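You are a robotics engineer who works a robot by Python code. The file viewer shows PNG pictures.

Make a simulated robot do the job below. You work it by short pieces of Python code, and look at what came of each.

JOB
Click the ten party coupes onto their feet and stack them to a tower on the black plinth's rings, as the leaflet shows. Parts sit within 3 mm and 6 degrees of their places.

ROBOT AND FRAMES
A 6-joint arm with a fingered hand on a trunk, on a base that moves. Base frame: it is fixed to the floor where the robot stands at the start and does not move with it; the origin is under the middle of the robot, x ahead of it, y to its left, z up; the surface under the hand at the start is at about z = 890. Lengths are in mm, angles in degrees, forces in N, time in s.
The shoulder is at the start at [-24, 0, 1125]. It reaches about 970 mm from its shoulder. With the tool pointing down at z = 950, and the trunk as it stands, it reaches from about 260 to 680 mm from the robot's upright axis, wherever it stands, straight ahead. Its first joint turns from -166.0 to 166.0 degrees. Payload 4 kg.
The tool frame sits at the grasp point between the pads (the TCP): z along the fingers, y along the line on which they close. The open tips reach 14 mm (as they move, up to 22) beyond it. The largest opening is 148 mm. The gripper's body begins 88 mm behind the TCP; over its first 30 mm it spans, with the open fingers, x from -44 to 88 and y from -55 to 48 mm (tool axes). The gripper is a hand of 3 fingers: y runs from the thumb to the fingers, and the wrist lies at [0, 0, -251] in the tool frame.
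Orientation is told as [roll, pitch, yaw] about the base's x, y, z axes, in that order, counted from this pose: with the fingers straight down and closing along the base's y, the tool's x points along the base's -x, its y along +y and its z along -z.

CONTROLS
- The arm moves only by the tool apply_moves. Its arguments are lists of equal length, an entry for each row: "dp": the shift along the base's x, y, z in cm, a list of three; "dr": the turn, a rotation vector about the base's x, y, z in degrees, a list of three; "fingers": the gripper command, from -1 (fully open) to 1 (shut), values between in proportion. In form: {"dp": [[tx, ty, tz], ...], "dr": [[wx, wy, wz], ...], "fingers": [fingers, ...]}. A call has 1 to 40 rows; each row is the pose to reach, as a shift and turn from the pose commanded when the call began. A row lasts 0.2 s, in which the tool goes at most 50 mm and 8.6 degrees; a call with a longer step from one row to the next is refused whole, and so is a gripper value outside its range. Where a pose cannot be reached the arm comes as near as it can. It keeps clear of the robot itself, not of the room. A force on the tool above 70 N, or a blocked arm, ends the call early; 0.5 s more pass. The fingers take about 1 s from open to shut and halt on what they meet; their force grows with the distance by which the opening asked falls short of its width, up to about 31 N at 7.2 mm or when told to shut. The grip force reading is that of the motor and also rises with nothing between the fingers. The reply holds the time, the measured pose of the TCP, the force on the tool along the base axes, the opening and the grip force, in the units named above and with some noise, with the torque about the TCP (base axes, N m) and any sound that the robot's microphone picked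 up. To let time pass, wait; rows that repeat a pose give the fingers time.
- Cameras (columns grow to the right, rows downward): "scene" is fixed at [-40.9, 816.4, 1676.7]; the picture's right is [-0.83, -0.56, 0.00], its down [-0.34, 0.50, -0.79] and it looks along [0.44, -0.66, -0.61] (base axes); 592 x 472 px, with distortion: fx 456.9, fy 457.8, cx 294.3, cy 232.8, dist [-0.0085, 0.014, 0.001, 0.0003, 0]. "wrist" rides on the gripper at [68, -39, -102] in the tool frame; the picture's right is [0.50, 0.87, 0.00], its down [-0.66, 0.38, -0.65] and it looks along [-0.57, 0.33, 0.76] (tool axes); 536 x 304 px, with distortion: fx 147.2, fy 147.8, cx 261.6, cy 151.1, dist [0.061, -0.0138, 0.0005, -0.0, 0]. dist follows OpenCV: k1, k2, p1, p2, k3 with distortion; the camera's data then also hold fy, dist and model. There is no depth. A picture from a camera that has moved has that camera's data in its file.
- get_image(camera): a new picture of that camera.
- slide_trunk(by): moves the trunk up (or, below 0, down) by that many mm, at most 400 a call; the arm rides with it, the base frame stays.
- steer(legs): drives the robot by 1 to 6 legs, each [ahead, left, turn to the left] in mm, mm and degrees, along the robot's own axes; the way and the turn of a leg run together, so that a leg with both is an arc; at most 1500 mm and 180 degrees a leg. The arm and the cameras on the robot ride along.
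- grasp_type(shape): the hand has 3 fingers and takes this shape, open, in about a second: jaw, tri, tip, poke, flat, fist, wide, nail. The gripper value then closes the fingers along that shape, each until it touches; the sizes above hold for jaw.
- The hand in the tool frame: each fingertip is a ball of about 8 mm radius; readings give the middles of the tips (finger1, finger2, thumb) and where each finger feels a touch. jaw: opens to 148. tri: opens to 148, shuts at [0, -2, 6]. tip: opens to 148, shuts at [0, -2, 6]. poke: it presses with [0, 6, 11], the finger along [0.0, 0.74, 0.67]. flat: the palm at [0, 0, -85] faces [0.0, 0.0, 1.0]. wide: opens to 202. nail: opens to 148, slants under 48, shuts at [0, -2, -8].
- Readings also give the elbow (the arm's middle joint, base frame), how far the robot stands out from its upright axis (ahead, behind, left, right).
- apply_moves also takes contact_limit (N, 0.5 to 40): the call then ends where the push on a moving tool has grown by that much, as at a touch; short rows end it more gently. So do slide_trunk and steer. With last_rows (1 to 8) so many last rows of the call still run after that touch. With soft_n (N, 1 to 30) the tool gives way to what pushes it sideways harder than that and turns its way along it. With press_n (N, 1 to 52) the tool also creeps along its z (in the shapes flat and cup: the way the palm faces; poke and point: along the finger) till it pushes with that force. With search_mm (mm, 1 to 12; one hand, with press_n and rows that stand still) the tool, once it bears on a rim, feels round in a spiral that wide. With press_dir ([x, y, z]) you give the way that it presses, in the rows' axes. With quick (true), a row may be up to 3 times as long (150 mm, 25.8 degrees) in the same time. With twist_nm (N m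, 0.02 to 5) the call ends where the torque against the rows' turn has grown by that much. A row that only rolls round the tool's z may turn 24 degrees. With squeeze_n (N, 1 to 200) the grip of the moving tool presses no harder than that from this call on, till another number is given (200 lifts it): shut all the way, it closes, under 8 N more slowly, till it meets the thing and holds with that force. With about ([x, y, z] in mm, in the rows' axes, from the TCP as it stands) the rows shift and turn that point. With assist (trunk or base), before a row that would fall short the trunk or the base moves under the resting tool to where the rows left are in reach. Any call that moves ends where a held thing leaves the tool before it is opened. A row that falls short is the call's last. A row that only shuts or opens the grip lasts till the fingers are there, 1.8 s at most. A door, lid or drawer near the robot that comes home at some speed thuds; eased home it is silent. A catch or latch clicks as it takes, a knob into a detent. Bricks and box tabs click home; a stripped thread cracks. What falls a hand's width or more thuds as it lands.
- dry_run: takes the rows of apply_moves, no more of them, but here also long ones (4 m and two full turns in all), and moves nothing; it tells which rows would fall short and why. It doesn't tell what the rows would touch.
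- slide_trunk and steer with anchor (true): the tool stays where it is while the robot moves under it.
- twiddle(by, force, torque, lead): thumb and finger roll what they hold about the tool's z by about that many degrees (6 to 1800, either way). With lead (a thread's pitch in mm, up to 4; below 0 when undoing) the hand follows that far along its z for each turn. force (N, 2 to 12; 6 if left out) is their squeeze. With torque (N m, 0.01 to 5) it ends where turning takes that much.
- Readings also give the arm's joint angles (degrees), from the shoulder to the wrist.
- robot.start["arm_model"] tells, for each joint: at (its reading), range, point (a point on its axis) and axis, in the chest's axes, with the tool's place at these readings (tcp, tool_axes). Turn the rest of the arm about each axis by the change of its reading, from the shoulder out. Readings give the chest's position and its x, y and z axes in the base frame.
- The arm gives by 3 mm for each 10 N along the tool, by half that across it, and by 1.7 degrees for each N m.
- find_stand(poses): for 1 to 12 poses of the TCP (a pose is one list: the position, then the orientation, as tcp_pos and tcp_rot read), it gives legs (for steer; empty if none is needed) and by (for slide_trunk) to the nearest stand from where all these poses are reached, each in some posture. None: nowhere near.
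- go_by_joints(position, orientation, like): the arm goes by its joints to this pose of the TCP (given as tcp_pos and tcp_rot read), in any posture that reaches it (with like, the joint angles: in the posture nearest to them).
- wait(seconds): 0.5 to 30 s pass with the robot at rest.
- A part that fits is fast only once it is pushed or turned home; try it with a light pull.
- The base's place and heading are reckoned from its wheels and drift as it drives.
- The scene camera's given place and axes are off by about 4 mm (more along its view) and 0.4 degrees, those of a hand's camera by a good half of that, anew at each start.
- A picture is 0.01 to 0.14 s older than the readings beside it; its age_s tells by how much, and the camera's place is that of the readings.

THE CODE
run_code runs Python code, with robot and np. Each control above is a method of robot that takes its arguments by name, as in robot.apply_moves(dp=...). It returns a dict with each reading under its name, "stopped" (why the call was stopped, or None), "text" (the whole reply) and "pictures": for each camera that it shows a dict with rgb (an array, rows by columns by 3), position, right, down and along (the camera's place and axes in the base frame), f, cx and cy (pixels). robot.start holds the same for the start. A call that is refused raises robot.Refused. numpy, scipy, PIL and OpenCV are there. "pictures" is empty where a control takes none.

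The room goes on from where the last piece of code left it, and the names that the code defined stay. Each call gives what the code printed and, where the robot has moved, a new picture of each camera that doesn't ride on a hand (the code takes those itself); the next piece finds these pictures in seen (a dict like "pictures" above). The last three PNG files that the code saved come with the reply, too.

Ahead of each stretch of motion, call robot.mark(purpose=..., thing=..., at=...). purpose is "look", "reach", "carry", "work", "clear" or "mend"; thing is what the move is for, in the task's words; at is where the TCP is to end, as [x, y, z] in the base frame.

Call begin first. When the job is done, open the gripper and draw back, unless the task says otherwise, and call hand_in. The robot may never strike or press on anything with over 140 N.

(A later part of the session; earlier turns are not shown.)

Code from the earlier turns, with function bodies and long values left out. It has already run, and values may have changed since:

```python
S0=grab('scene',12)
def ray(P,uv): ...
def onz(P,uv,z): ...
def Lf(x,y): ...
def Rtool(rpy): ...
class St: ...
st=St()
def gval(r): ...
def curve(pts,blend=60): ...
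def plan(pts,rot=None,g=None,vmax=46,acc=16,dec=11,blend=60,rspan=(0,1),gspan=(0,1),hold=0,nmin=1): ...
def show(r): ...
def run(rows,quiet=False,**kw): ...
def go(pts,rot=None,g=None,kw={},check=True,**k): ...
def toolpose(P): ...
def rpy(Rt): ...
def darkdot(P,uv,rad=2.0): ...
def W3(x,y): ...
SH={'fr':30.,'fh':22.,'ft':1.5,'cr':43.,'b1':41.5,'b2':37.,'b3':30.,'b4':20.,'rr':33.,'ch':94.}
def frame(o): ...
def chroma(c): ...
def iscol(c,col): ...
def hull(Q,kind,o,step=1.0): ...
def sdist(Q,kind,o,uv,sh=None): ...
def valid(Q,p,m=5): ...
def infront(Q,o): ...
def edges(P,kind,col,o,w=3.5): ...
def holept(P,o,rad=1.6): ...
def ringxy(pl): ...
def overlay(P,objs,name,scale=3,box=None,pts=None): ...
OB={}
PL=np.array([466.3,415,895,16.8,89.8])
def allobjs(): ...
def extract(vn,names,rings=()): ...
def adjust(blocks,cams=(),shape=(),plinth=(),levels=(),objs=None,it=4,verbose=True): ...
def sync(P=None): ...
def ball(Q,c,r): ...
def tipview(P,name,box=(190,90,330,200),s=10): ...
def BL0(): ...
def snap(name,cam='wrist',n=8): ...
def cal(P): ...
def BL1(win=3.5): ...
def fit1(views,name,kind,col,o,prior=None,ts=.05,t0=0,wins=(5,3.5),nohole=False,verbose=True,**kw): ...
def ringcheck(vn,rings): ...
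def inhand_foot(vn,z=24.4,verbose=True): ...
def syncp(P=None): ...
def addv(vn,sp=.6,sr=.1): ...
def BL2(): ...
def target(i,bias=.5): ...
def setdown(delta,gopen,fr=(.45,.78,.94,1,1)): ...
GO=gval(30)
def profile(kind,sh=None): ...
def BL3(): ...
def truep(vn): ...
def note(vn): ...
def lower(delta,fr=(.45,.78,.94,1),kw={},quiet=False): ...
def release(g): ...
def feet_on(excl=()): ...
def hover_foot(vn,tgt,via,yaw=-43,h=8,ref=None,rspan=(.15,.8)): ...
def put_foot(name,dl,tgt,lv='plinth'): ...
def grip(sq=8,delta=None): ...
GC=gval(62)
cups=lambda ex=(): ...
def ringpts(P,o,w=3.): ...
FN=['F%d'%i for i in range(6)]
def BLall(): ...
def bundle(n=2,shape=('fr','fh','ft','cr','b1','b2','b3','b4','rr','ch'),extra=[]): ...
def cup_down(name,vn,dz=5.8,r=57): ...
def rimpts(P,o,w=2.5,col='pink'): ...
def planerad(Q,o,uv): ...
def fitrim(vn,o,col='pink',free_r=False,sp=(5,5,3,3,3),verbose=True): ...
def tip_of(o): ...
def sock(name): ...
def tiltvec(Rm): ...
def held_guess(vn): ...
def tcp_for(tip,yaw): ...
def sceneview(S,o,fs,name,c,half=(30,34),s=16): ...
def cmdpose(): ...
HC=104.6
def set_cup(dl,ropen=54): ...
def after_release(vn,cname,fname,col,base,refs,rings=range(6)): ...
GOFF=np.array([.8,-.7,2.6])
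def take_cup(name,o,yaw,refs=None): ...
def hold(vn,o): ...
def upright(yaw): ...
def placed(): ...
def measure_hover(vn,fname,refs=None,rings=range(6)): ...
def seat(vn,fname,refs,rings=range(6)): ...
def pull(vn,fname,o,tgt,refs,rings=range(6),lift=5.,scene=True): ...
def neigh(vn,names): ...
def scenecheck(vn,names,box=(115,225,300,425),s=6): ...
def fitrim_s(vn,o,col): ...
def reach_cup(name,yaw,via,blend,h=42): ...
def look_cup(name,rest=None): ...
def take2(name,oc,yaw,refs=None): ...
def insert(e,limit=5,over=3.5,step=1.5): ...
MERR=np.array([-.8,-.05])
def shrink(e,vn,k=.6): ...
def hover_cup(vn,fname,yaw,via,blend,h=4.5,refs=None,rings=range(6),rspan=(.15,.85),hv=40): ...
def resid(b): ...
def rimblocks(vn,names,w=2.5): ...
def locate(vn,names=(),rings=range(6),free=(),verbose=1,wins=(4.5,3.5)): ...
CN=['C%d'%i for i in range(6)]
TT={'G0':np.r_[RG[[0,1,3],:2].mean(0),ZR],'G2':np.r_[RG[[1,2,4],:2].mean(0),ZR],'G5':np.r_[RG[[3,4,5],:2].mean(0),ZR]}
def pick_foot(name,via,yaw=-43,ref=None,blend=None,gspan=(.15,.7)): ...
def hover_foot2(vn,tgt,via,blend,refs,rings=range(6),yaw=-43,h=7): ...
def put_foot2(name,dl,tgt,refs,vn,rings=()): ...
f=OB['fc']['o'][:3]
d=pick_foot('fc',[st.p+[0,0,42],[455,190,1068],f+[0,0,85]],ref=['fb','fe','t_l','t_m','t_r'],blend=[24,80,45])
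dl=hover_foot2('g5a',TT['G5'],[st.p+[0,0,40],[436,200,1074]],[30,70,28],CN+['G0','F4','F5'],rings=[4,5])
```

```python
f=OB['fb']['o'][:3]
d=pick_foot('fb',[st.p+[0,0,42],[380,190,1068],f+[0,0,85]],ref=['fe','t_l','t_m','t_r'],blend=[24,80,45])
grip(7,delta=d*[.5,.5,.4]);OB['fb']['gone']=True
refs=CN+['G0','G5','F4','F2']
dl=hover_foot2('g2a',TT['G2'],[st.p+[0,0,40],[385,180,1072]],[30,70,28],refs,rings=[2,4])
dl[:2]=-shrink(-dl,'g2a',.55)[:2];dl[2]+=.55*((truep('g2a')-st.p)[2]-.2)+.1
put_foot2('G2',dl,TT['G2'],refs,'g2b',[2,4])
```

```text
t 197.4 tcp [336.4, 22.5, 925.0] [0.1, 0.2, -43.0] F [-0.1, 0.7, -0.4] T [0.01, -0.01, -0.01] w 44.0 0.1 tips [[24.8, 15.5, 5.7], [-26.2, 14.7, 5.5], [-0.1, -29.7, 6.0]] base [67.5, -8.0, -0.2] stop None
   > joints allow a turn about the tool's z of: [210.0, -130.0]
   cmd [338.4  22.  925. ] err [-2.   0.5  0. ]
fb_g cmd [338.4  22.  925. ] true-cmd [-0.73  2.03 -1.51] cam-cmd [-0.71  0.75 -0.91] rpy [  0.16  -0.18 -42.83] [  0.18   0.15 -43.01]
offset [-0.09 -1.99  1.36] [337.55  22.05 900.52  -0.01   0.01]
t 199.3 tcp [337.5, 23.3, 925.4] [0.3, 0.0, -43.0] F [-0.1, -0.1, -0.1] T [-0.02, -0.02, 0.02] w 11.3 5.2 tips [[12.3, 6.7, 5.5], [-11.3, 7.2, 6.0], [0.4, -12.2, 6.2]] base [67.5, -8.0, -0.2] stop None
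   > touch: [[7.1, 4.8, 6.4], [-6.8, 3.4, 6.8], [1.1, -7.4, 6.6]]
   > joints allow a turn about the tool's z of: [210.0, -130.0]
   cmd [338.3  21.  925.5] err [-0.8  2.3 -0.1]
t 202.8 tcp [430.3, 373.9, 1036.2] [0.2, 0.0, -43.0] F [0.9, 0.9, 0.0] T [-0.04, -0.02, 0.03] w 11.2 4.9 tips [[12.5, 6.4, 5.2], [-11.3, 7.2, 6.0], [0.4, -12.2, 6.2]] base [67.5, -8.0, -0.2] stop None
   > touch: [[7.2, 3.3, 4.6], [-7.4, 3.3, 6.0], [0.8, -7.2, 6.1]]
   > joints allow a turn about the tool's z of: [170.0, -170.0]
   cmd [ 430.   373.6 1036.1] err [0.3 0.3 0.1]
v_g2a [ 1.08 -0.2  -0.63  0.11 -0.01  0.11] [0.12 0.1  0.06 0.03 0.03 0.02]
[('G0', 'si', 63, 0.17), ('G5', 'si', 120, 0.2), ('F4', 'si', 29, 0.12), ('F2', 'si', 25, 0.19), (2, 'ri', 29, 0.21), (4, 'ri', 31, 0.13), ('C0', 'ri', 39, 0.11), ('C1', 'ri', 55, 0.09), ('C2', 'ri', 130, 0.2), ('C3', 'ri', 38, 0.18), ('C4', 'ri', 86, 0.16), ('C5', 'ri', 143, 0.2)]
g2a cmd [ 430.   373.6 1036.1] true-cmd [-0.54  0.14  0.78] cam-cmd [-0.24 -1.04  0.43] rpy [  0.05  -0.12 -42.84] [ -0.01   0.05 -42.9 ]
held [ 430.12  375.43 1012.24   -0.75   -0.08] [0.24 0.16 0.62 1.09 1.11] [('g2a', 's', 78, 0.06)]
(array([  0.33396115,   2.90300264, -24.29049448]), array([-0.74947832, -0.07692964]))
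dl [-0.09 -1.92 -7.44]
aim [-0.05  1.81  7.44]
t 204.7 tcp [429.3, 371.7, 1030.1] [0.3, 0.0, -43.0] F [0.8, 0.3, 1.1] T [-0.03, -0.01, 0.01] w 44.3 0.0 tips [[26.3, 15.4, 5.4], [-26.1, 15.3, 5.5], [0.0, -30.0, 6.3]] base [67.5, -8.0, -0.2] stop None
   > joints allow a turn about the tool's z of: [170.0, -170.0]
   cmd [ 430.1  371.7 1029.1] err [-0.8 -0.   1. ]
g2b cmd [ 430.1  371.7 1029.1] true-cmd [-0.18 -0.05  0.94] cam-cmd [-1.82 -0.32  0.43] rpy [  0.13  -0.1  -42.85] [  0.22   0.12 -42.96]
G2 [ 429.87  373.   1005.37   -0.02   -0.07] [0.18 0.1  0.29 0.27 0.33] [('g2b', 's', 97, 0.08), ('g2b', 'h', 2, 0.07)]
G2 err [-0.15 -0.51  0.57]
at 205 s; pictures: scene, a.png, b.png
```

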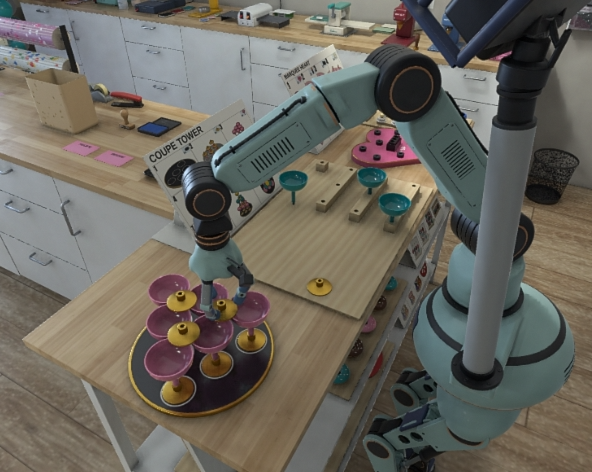

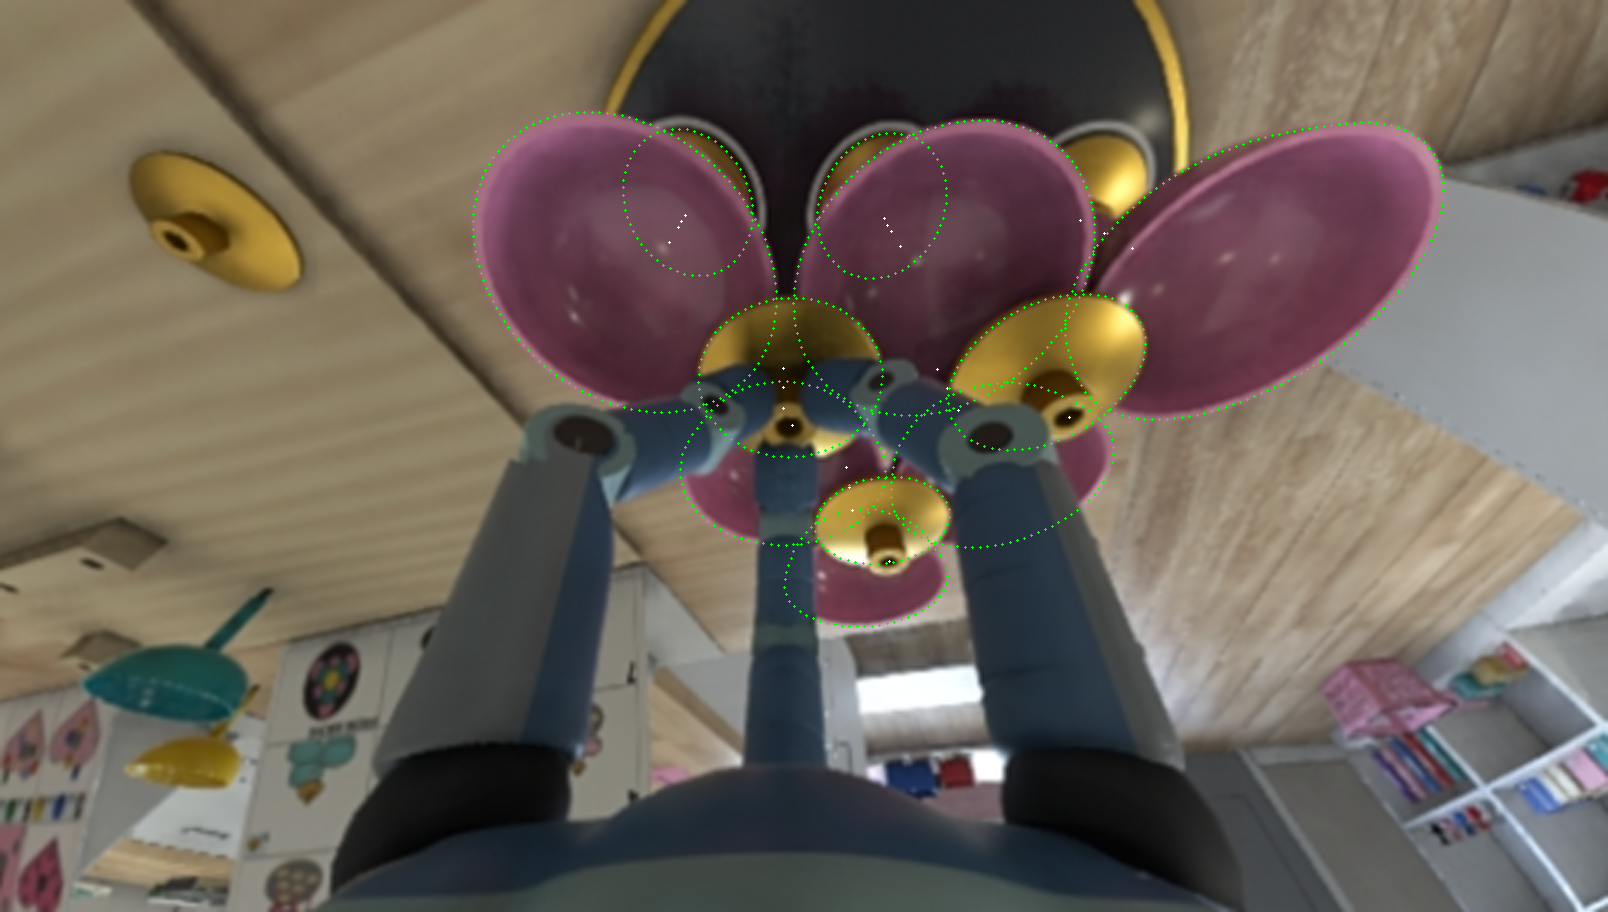

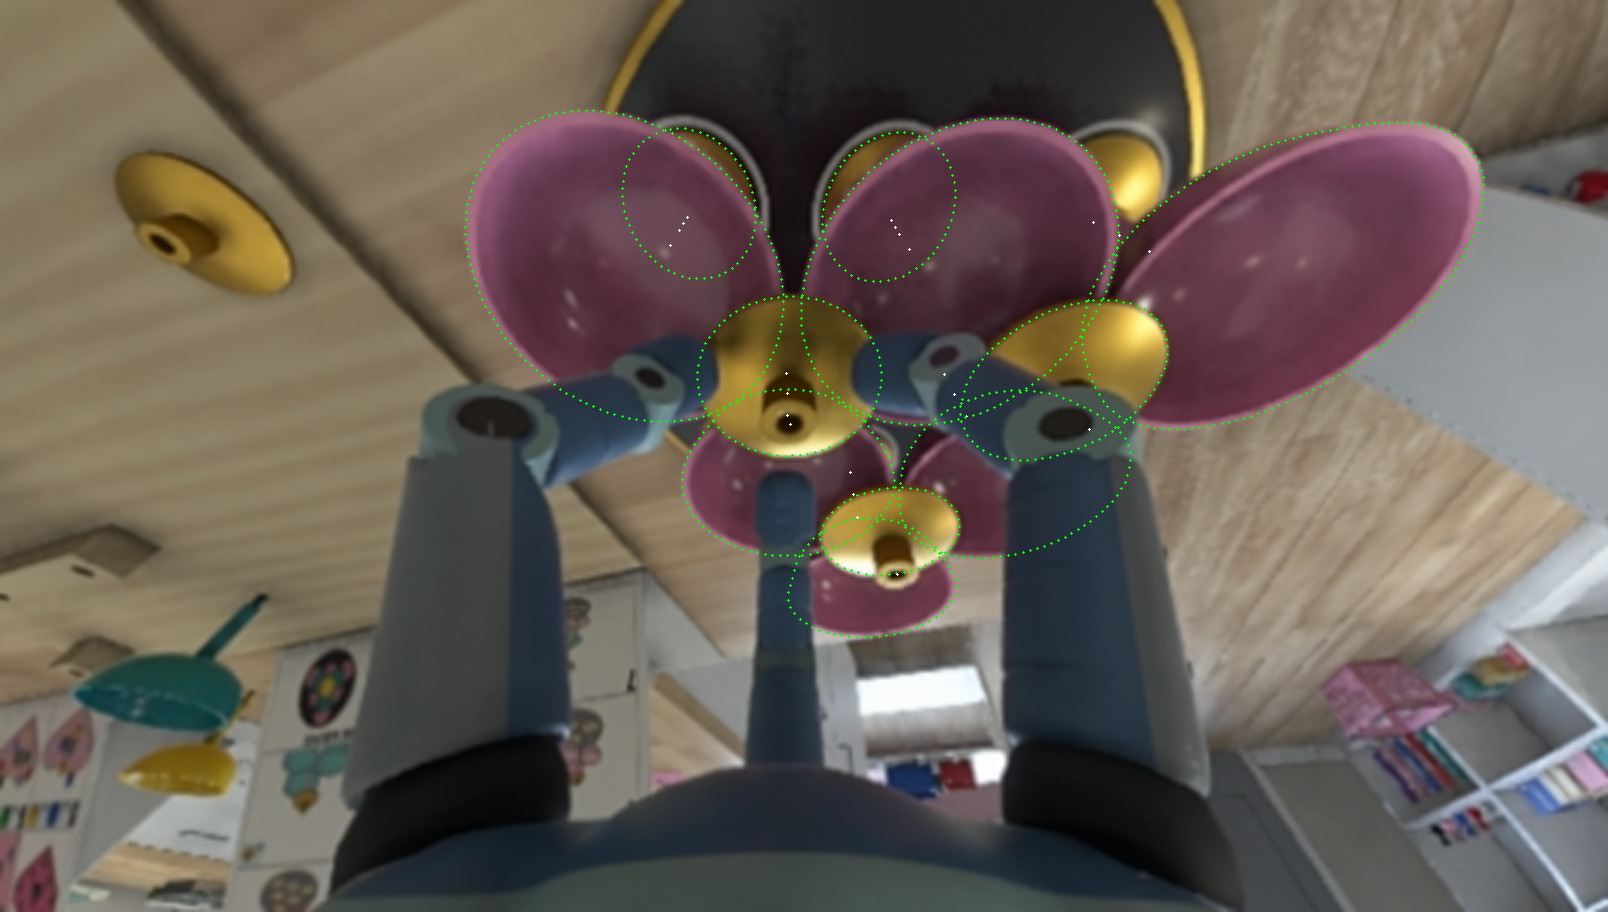

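```python
Q=cal(S0);bl=onz(Q,Lf(505,1180),895)[0];br=onz(Q,Lf(1045,670),895)[0];u=(br-bl)/np.linalg.norm(br-bl)
for uv,b in((Lf(55,470),bl),(Lf(745,60),br)):
    d_=ray(Q,uv)[0];t=((b-Q['position'])@u)/(d_@u);print('leaflet bottom',b.round(0),'top',(Q['position']+t*d_).round(0))
GN=['G0','G2','G5']
for k in GN: OB[k]['o'][3:]=0;OB[k]['o'][2]=1005.2
o=OB['t_r']['o']
robot.mark(purpose='reach',thing='teal coupe',at=(o[:3]+[0,0,3]).round(0).tolist())
go([st.p+[0,0,48],[400,50,1082],o[:3]+[0,0,84],o[:3]+[0,0,42]],rot=-43,g=GC,gspan=(.14,.6),blend=[24,150,40],acc=12,dec=9)
oc=look_cup('t_r',['t_m','t_l','yel','fe'])
scenecheck('S6',placed()+GN)
```

```text
leaflet bottom [660. 186. 895.] top [ 812.  199. 1154.]
leaflet bottom [ 696. -219.  895.] top [ 837. -206. 1160.]
t 209.0 tcp [309.0, -186.4, 1034.9] [0.3, 0.1, -43.0] F [0.6, -0.5, 0.1] T [0.03, -0.02, 0.03] w 104.6 0.0 tips [[53.4, 30.7, 5.7], [-53.4, 31.1, 6.5], [0.6, -61.7, 5.1]] base [67.5, -8.0, -0.2] stop None
   > joints allow a turn about the tool's z of: [260.0, -80.0]
   cmd [ 310.3 -187.3 1035.8] err [-1.3  0.9 -0.9]
t_r_h cmd [ 310.3 -187.3 1035.8] true-cmd [-1.44  1.16 -1.32] cam-cmd [-1.58  0.03 -0.18] rpy [  0.24  -0.17 -42.87] [  0.19   0.06 -43.  ]
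rim t_r_h [ 310.35 -187.32  993.26    0.52   -0.35] 40.47 166 0.1
tmp [ 310.27 -187.37  993.6     0.03   -0.1 ] [0.13 0.1  0.3  0.26 0.27] [('t_r_h', 's', 241, 0.1)]
map [ 310.25 -187.27  993.83   -0.56   -0.22]
at 209 s; pictures: scene, a.png, b.png
```

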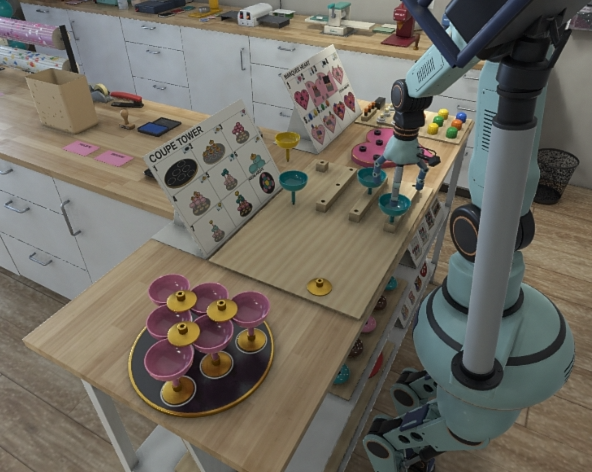

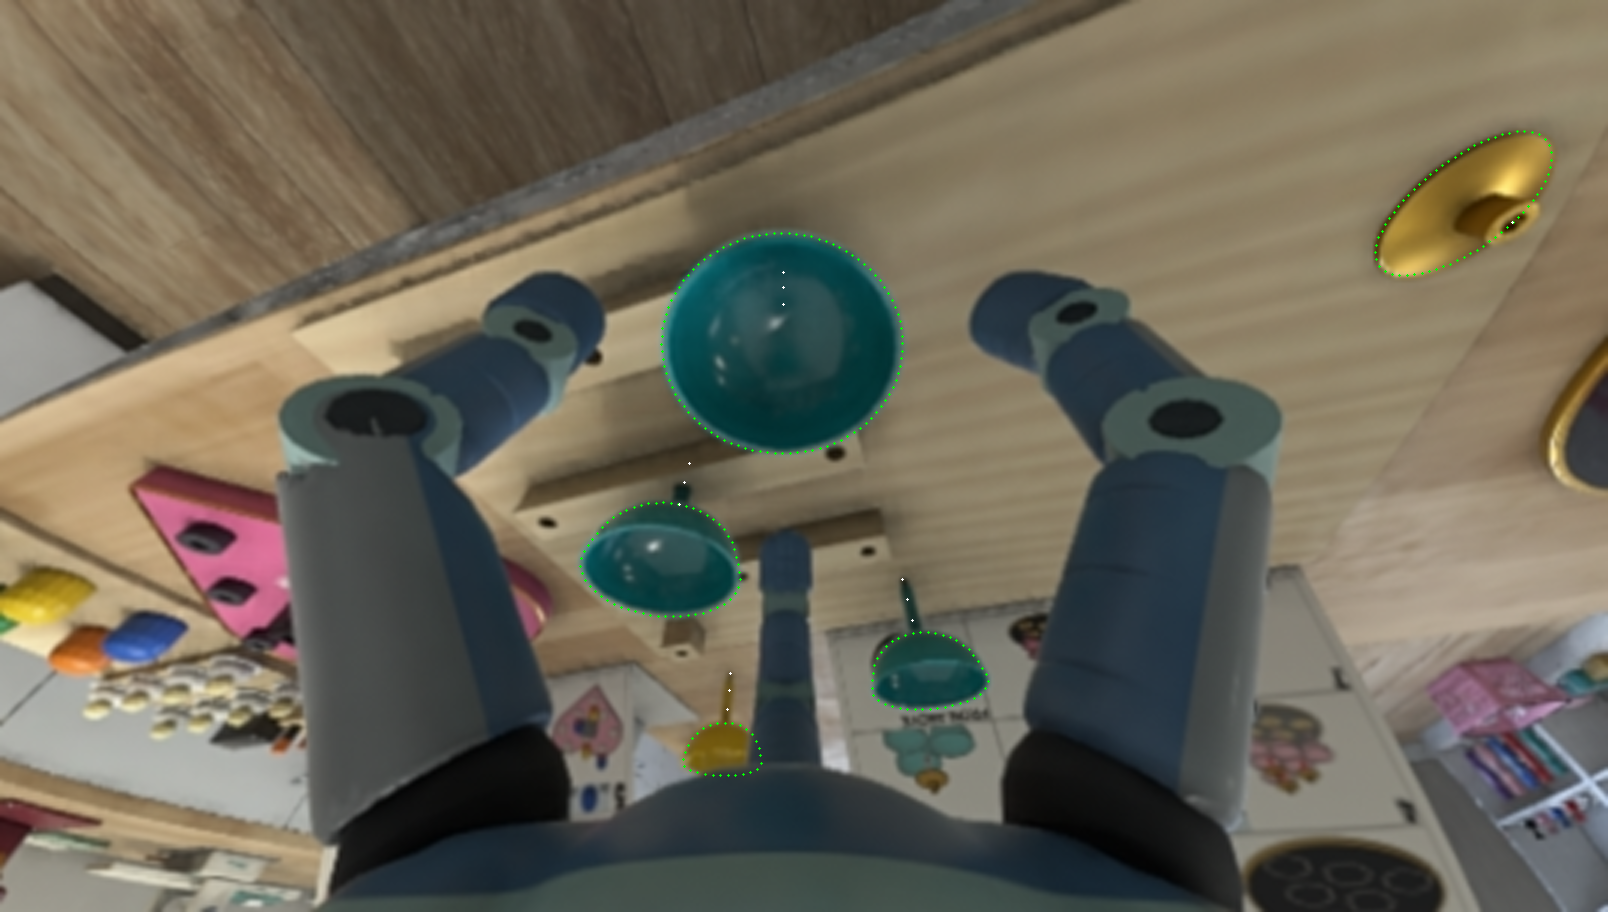

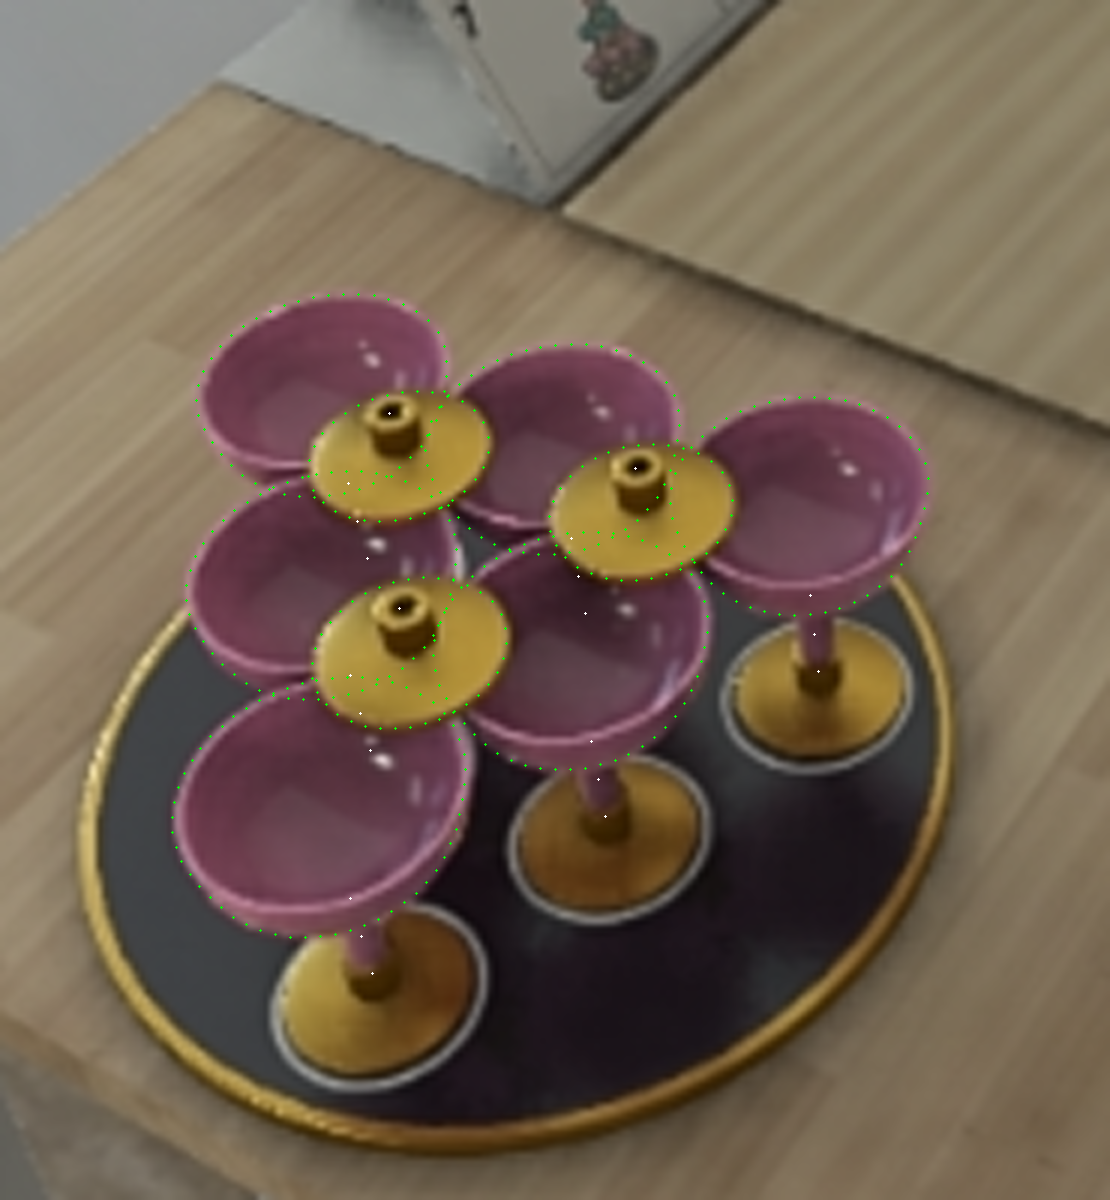

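```python
MC=np.array([-1.2,.4,-.2])
def take_cup(name,o,yaw,refs=None):
    vn=name+'_h';tp=o[:3]-Rtool([0,0,yaw])@GOFF;dl=tp-truep(vn)-.5*(MC-(truep(vn)-st.p));print('dl',dl.round(2));assert np.abs(dl[:2]).max()<8
    rows=plan([st.p+dl*[1,1,.5],st.p+dl],g=gval(57),gspan=(0,.7),blend=10,acc=9,dec=6,vmax=20,hold=1)
    rows['dp'].append(rows['dp'][-1]);rows['dr'].append(rows['dr'][-1]);rows['fingers'].append(1)
    r=run(rows,squeeze_n=12)
    vn=name+'_g';P=snap(vn);locate(vn,refs,rings=(),verbose=0);note(vn)
    o3=fitrim(vn,np.r_[o[:3],0,0],OB[name]['col']);hold(vn,o3);OB[name]['gone']=True;st.col=OB[name]['col']
    print('rim-tcp',(o3[:3]-truep(vn)).round(2),'tip moved',(tip_of(o3)-o[:3]+[0,0,SH['ch']]).round(2),'htip',st.htip.round(2))
    return r,o3
take2('t_r',oc,-43,['t_m','t_l','yel','fe'])
refs=CN+['G0','G2','F4','F5','F2']
e=hover_cup('t5a','G5',-43,[st.p+[0,0,70],[385,60,1165]],[35,150,30],refs=refs+['G5'],rings=[2,4,5],hv=36)
```

```text
dl [  2.44  -0.89 -39.04]
t 211.8 tcp [312.2, -187.7, 997.5] [0.3, 0.1, -43.0] F [0.1, 0.1, 1.0] T [0.0, 0.03, 0.01] w 79.0 11.9 tips [[39.7, 23.8, 6.4], [-40.7, 24.3, 5.9], [-0.3, -48.2, 6.4]] base [67.5, -8.0, -0.2] stop None
   > mean force: [-0.03, -0.05, -0.2]
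   > touch: [[36.0, 21.6, 6.7], [-37.6, 21.1, 6.6], [-0.3, -44.1, 6.4]]
   > joints allow a turn about the tool's z of: [260.0, -80.0]
   cmd [ 312.7 -188.2  996.8] err [-0.5  0.5  0.7]
t_r_g cmd [ 312.7 -188.2  996.8] true-cmd [-1.64  0.26 -0.41] cam-cmd [-0.92 -1.01  0.55] rpy [  0.3   -0.14 -42.76] [  0.19   0.07 -42.96]
rim t_r_g [ 310.89 -188.16  993.78    0.13    0.19] 40.47 159 0.137
rim-tcp [-0.16 -0.26 -2.6 ] tip moved [ 0.26 -0.6   0.35] htip [ 0.2  -0.67 95.8 ]
tmp [ 312.03 -188.28  993.78   -0.23    1.58] [0.15 0.15 0.28 0.39 0.49] [('t_r_g', 's', 246, 0.2)]
held as [ 311.46 -188.22  993.78    0.54    0.71]
t 216.6 tcp [450.1, 459.0, 1127.2] [0.2, -0.8, -43.1] F [-0.5, 0.5, 0.1] T [0.02, 0.0, 0.01] w 78.6 11.9 tips [[40.0, 23.5, 6.0], [-40.7, 24.3, 5.9], [-0.3, -48.2, 6.4]] base [67.5, -8.0, -0.2] stop None
   > touch: [[34.8, 21.4, 6.4], [-37.1, 21.2, 6.0], [0.5, -43.5, 5.5]]
   > joints allow a turn about the tool's z of: [160.0, -170.0]
   cmd [ 451.9  458.4 1127.1] err [-1.8  0.6  0.1]
v_t5a [-0.36  1.03 -0.77  0.06 -0.04 -0.02] [0.25 0.2  0.17 0.05 0.05 0.04]
[('G2', 'si', 107, 0.18), ('G2', 'ho', 2, 0.14), ('F2', 'si', 30, 0.27), ('G5', 'si', 66, 0.04), (2, 'ri', 18, 0.2), ('C2', 'ri', 140, 0.1), ('C4', 'ri', 95, 0.11), ('C5', 'ri', 131, 0.13)]
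t5a cmd [ 451.9  458.4 1127.1] true-cmd [-1.39  0.77  0.65] cam-cmd [-1.57  1.17 -0.61] rpy [  0.13  -1.16 -43.  ] [  0.14  -0.89 -43.13]
rim t5a [ 450.45  458.48 1125.46   -0.76   -0.61] 40.47 164 0.117
tip-socket [-0.07 -0.77  5.48] [-0.82  0.06  5.14]
at 217 s; pictures: scene, a.png, b.png
```

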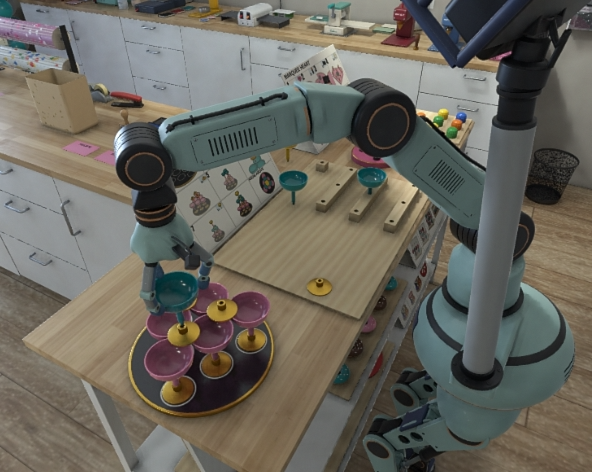

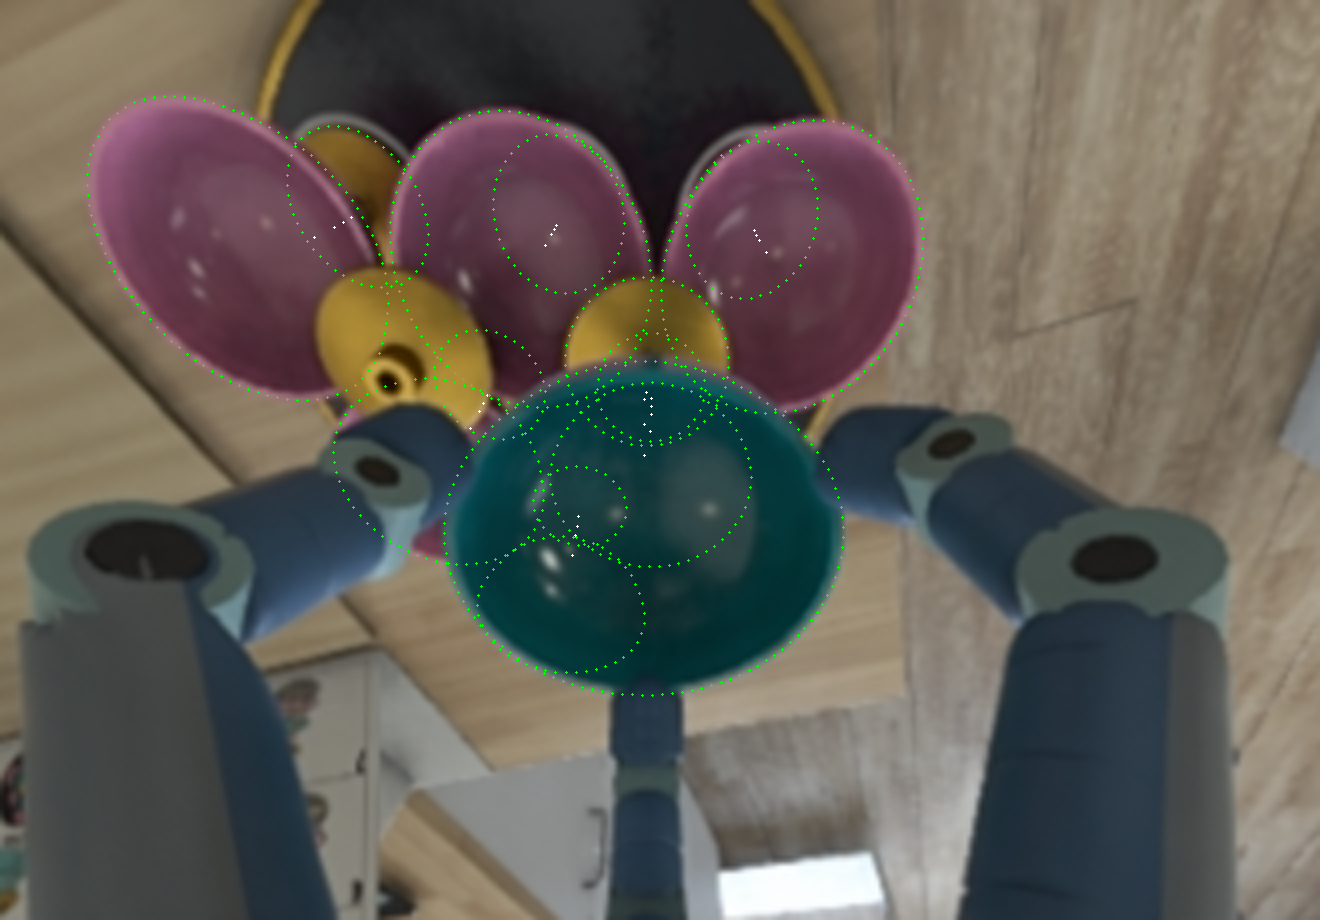

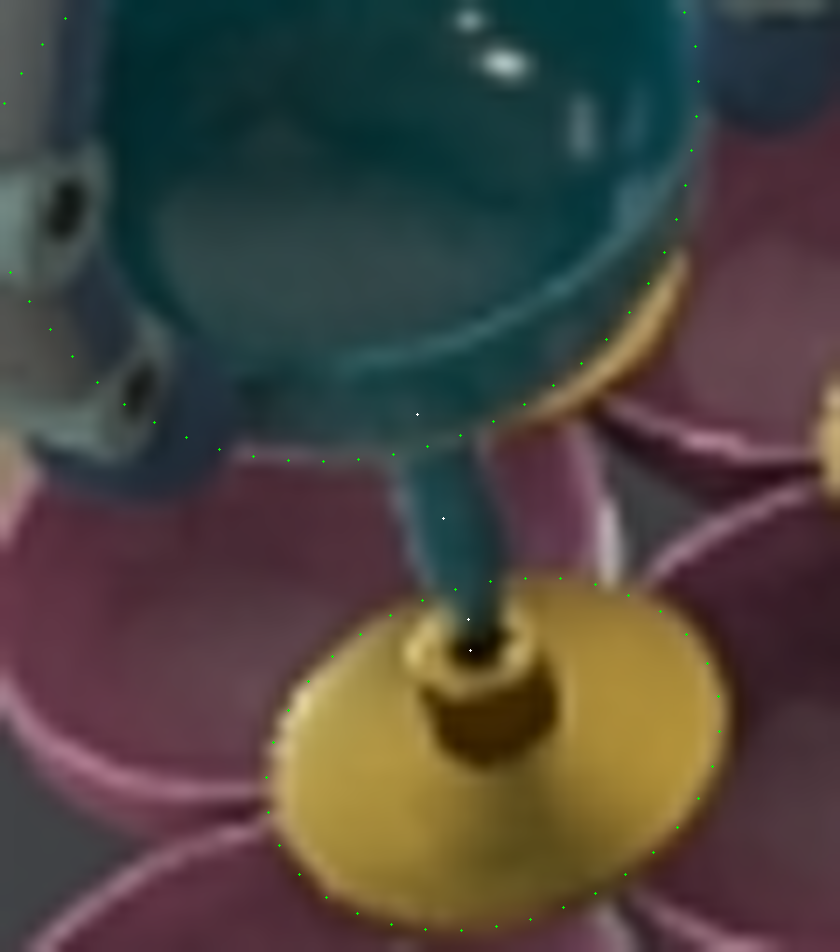

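```python
r=insert(np.array([-.3,-.9,e[2]]),limit=3.5,step=1.2,over=3)
o,e2=seat('t5b','G5',refs,[2,4,5])
neigh('t5b',['C2','C4','C5'])
S=snap('St5b','scene',12);overlay(S,[('cup',o)]+[(OB[k]['kind'],OB[k]['o']) for k in CN+GN],'b.png',7,(125,245,290,415))
```

```text
t 220.3 tcp [451.3, 459.1, 1110.2] [0.2, -0.8, -43.1] F [-0.5, -0.1, 0.1] T [0.04, 0.09, 0.02] w 78.6 11.4 tips [[40.0, 23.5, 6.0], [-40.7, 23.7, 5.2], [-0.3, -48.2, 6.4]] base [67.5, -8.0, -0.2] stop stopped in row 16: the force on the tool changed by as much as was asked; the commanded pose now lies on the row's line, as far along as the tool got
   > touch: [[34.7, 21.1, 6.1], [-37.4, 21.4, 5.1], [-0.2, -43.6, 5.4]]
   > joints allow a turn about the tool's z of: [160.0, -170.0]
   > heard: snap
   > stopped in row 16: the force on the tool changed by as much as was asked; the commanded pose now lies on the row's line, as far along as the tool got
   cmd [ 452.2  459.3 1108.2] err [-0.9 -0.2  2. ]
cmd z now 1111.1999999999998
t5b cmd [ 452.2  459.3 1111.2] true-cmd [-0.58  0.1   0.3 ] cam-cmd [-0.28 -0.54 -0.44] rpy [  0.1   -1.04 -42.99] [  0.11  -0.82 -43.1 ]
rim t5b [ 451.4   458.52 1109.6    -0.16   -0.53] 40.47 158 0.149
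seat tip-socket [  0.74   0.26 -10.39]
C2 moved [-0.06  0.06  0.11]
C4 moved [-0.1  -0.13 -0.08]
C5 moved [ 0.11  0.17 -0.61]
at 220 s; pictures: scene, b.png
```

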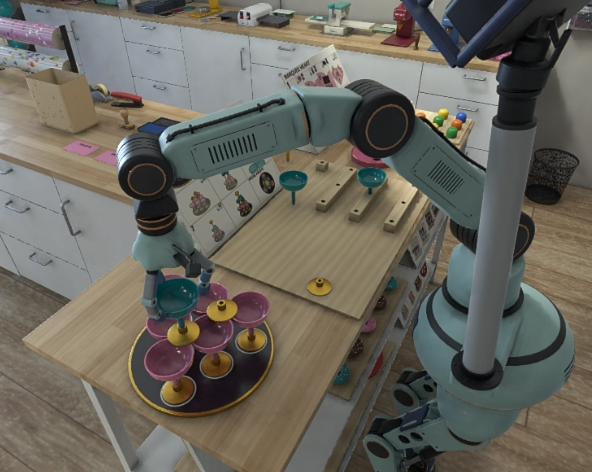

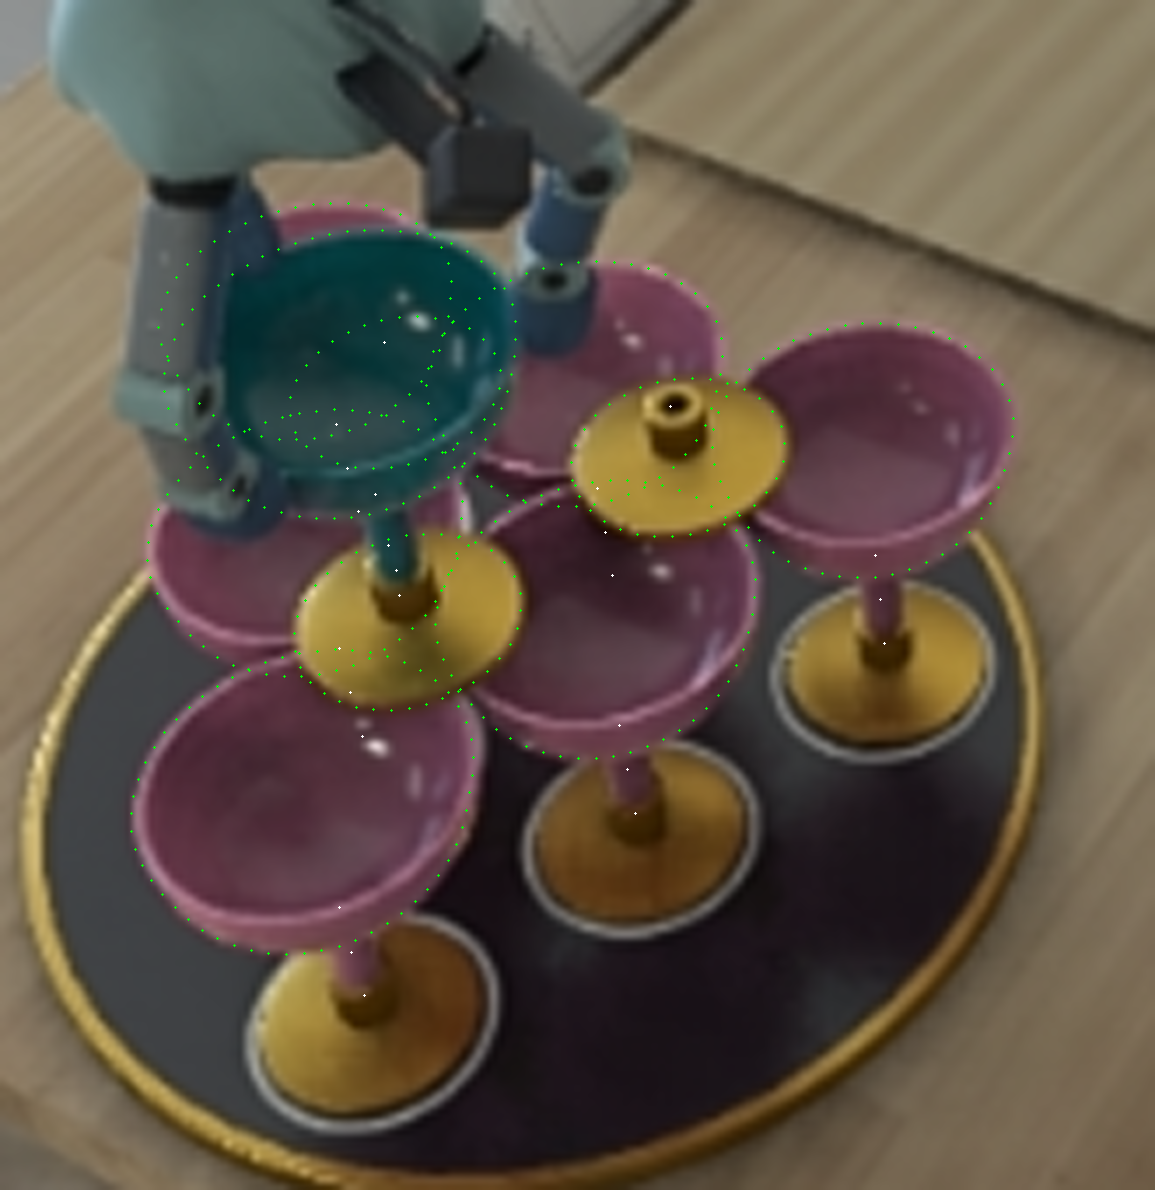

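```python
def tgt2(k,bias=.5):
    t=TT[k].copy();d=t[:2]-PL[:2];t[:2]+=bias*d/np.linalg.norm(d);t[2]=1005.1;return t
dl,f,g=pull('t5c','G5',o,tgt2('G5'),refs,[2,4,5])
```

```text
t 221.0 tcp [451.3, 461.3, 1115.2] [0.3, -0.8, -43.1] F [0.6, 0.3, -0.7] T [0.01, 0.01, -0.03] w 78.6 12.2 tips [[40.0, 23.5, 6.0], [-40.7, 23.7, 5.2], [-0.3, -48.2, 6.4]] base [67.5, -8.0, -0.2] stop None
   > touch: [[35.0, 20.5, 6.2], [-36.8, 21.0, 4.6], [0.5, -43.1, 5.9]]
   > joints allow a turn about the tool's z of: [160.0, -170.0]
   cmd [ 451.   461.8 1116.2] err [ 0.3 -0.5 -1. ]
t5c cmd [ 451.   461.8 1116.2] true-cmd [-0.5  -0.53  0.28] cam-cmd [-0.56 -1.76  0.38] rpy [  0.22  -1.09 -42.99] [  0.18  -0.8  -43.05]
rim t5c [ 450.54  460.3  1114.57   -0.32   -0.83] 40.47 160 0.149
tmp [ 451.64  459.34 1010.9    -0.41   -0.92] [0.14 0.12 0.35 0.28 0.28] [('t5c', 's', 60, 0.19), ('St5c', 's', 73, 0.33)]
foot-target [ 0.53 -1.43  5.8 ] model [ 0.95 -1.06  4.88]
at 221 s; pictures: scene, b.png, a.png
```

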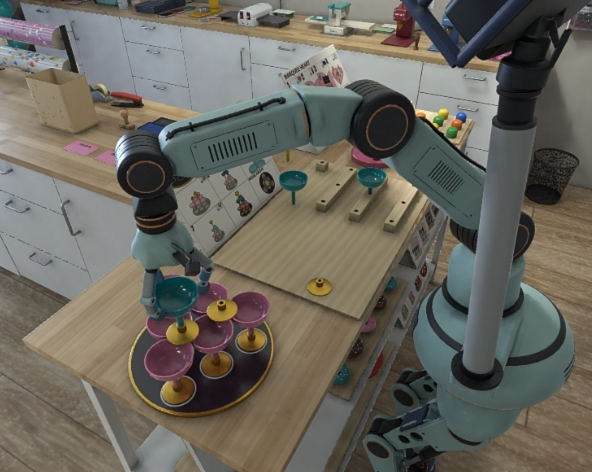

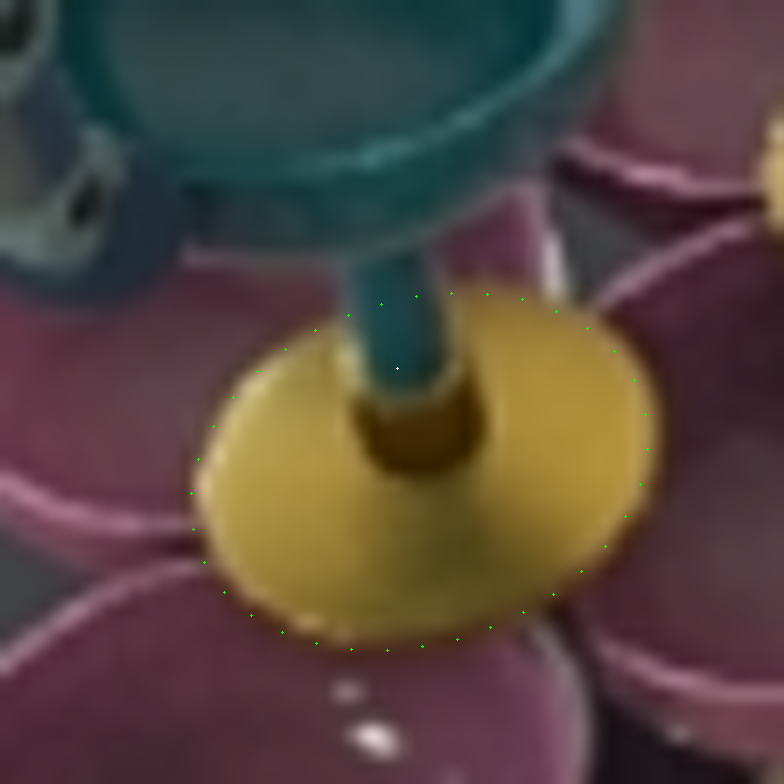

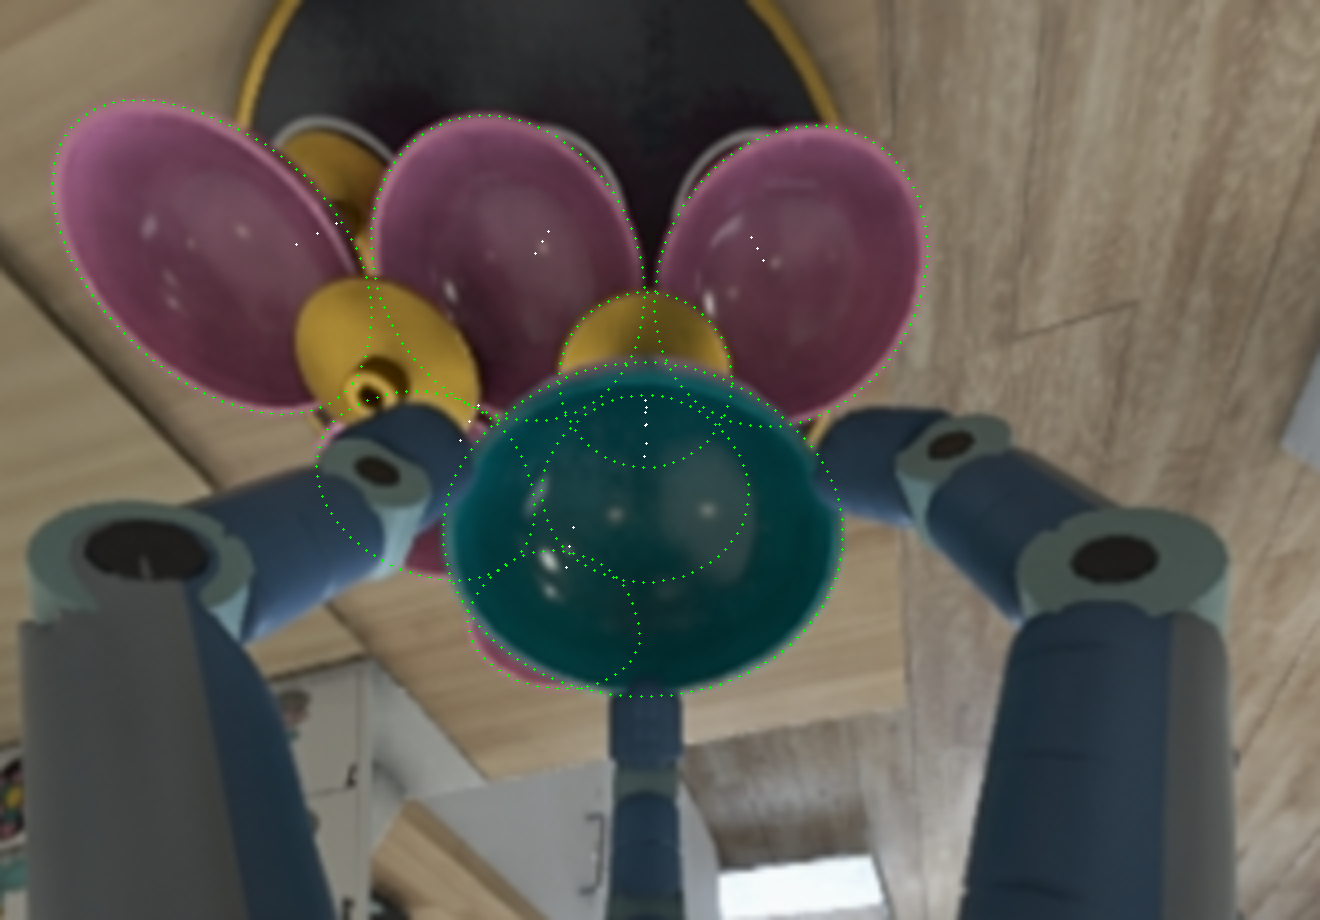

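```python
set_cup(np.array([-.5,1.1,-5.0]),54)
def after2(vn,cname,fname,col,refs,rings):
    P=snap(vn);P['occ']=[OB[k]['o'] for k in FN];locate(vn,refs,rings=rings,verbose=0);note(vn)
    t=TT[fname]
    o=fitrim(vn,np.r_[t+[0,0,HC+.3],0,0],col,sp=(5,5,1,.4,.4));o2=fit1([vn],'tmp','cup',col,np.r_[o[:3],0,0],prior=(3,3,.5),ts=.2)
    f=fit1([vn],'tmp','foot','gold',np.r_[t+[0,0,.3],0,0],prior=(4,4,.2),ts=.1,nohole=True);OB.pop('tmp')
    print('rim err',(o[:3]-t).round(2),'outline err',(o2[:3]-t).round(2),'foot err',None if f is None else (f[:3]-t).round(2))
    c=np.mean([x[:2] for x in (o,o2,f) if x is not None],0)
    OB[cname]=dict(kind='cup',col=col,o=np.r_[c,o[2],0,0],ts=.3);OB[fname]['o'][:2]=c
    overlay(P,[(OB[k]['kind'],OB[k]['o']) for k in [cname,fname]+[r for r in refs if r[0]!='F']],'a.png',4,(100,0,430,230))
after2('t5d','T5','G5','teal',refs,[2,4,5])
```

```text
t 222.7 tcp [448.8, 463.2, 1110.6] [0.2, -0.8, -43.1] F [-0.1, 0.0, 0.4] T [0.04, 0.02, 0.04] w 91.2 0.1 tips [[45.4, 27.5, 6.2], [-47.5, 26.8, 5.9], [-0.2, -53.7, 6.2]] base [67.5, -8.0, -0.2] stop None
   > joints allow a turn about the tool's z of: [160.0, -170.0]
   cmd [ 450.5  462.9 1111.2] err [-1.7  0.3 -0.6]
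t5d cmd [ 450.5  462.9 1111.2] true-cmd [-1.09 -0.7   0.46] cam-cmd [-0.95 -0.34 -0.88] rpy [  0.09  -1.11 -43.01] [  0.15  -0.85 -43.12]
rim t5d [ 449.6   460.3  1109.11    0.23   -0.27] 40.47 179 0.138
tmp [ 449.41  460.21 1109.01   -0.03   -0.08] [0.15 0.11 0.19 0.18 0.18] [('t5d', 's', 285, 0.27)]
tmp [ 449.78  460.29 1005.11   -0.      0.  ] [0.1  0.12 0.2  0.1  0.1 ] [('t5d', 's', 62, 0.03)]
rim err [ -1.65   0.01 104.31] outline err [ -1.84  -0.08 104.21] foot err [-1.47  0.    0.31]
at 223 s; pictures: scene, a.png
```

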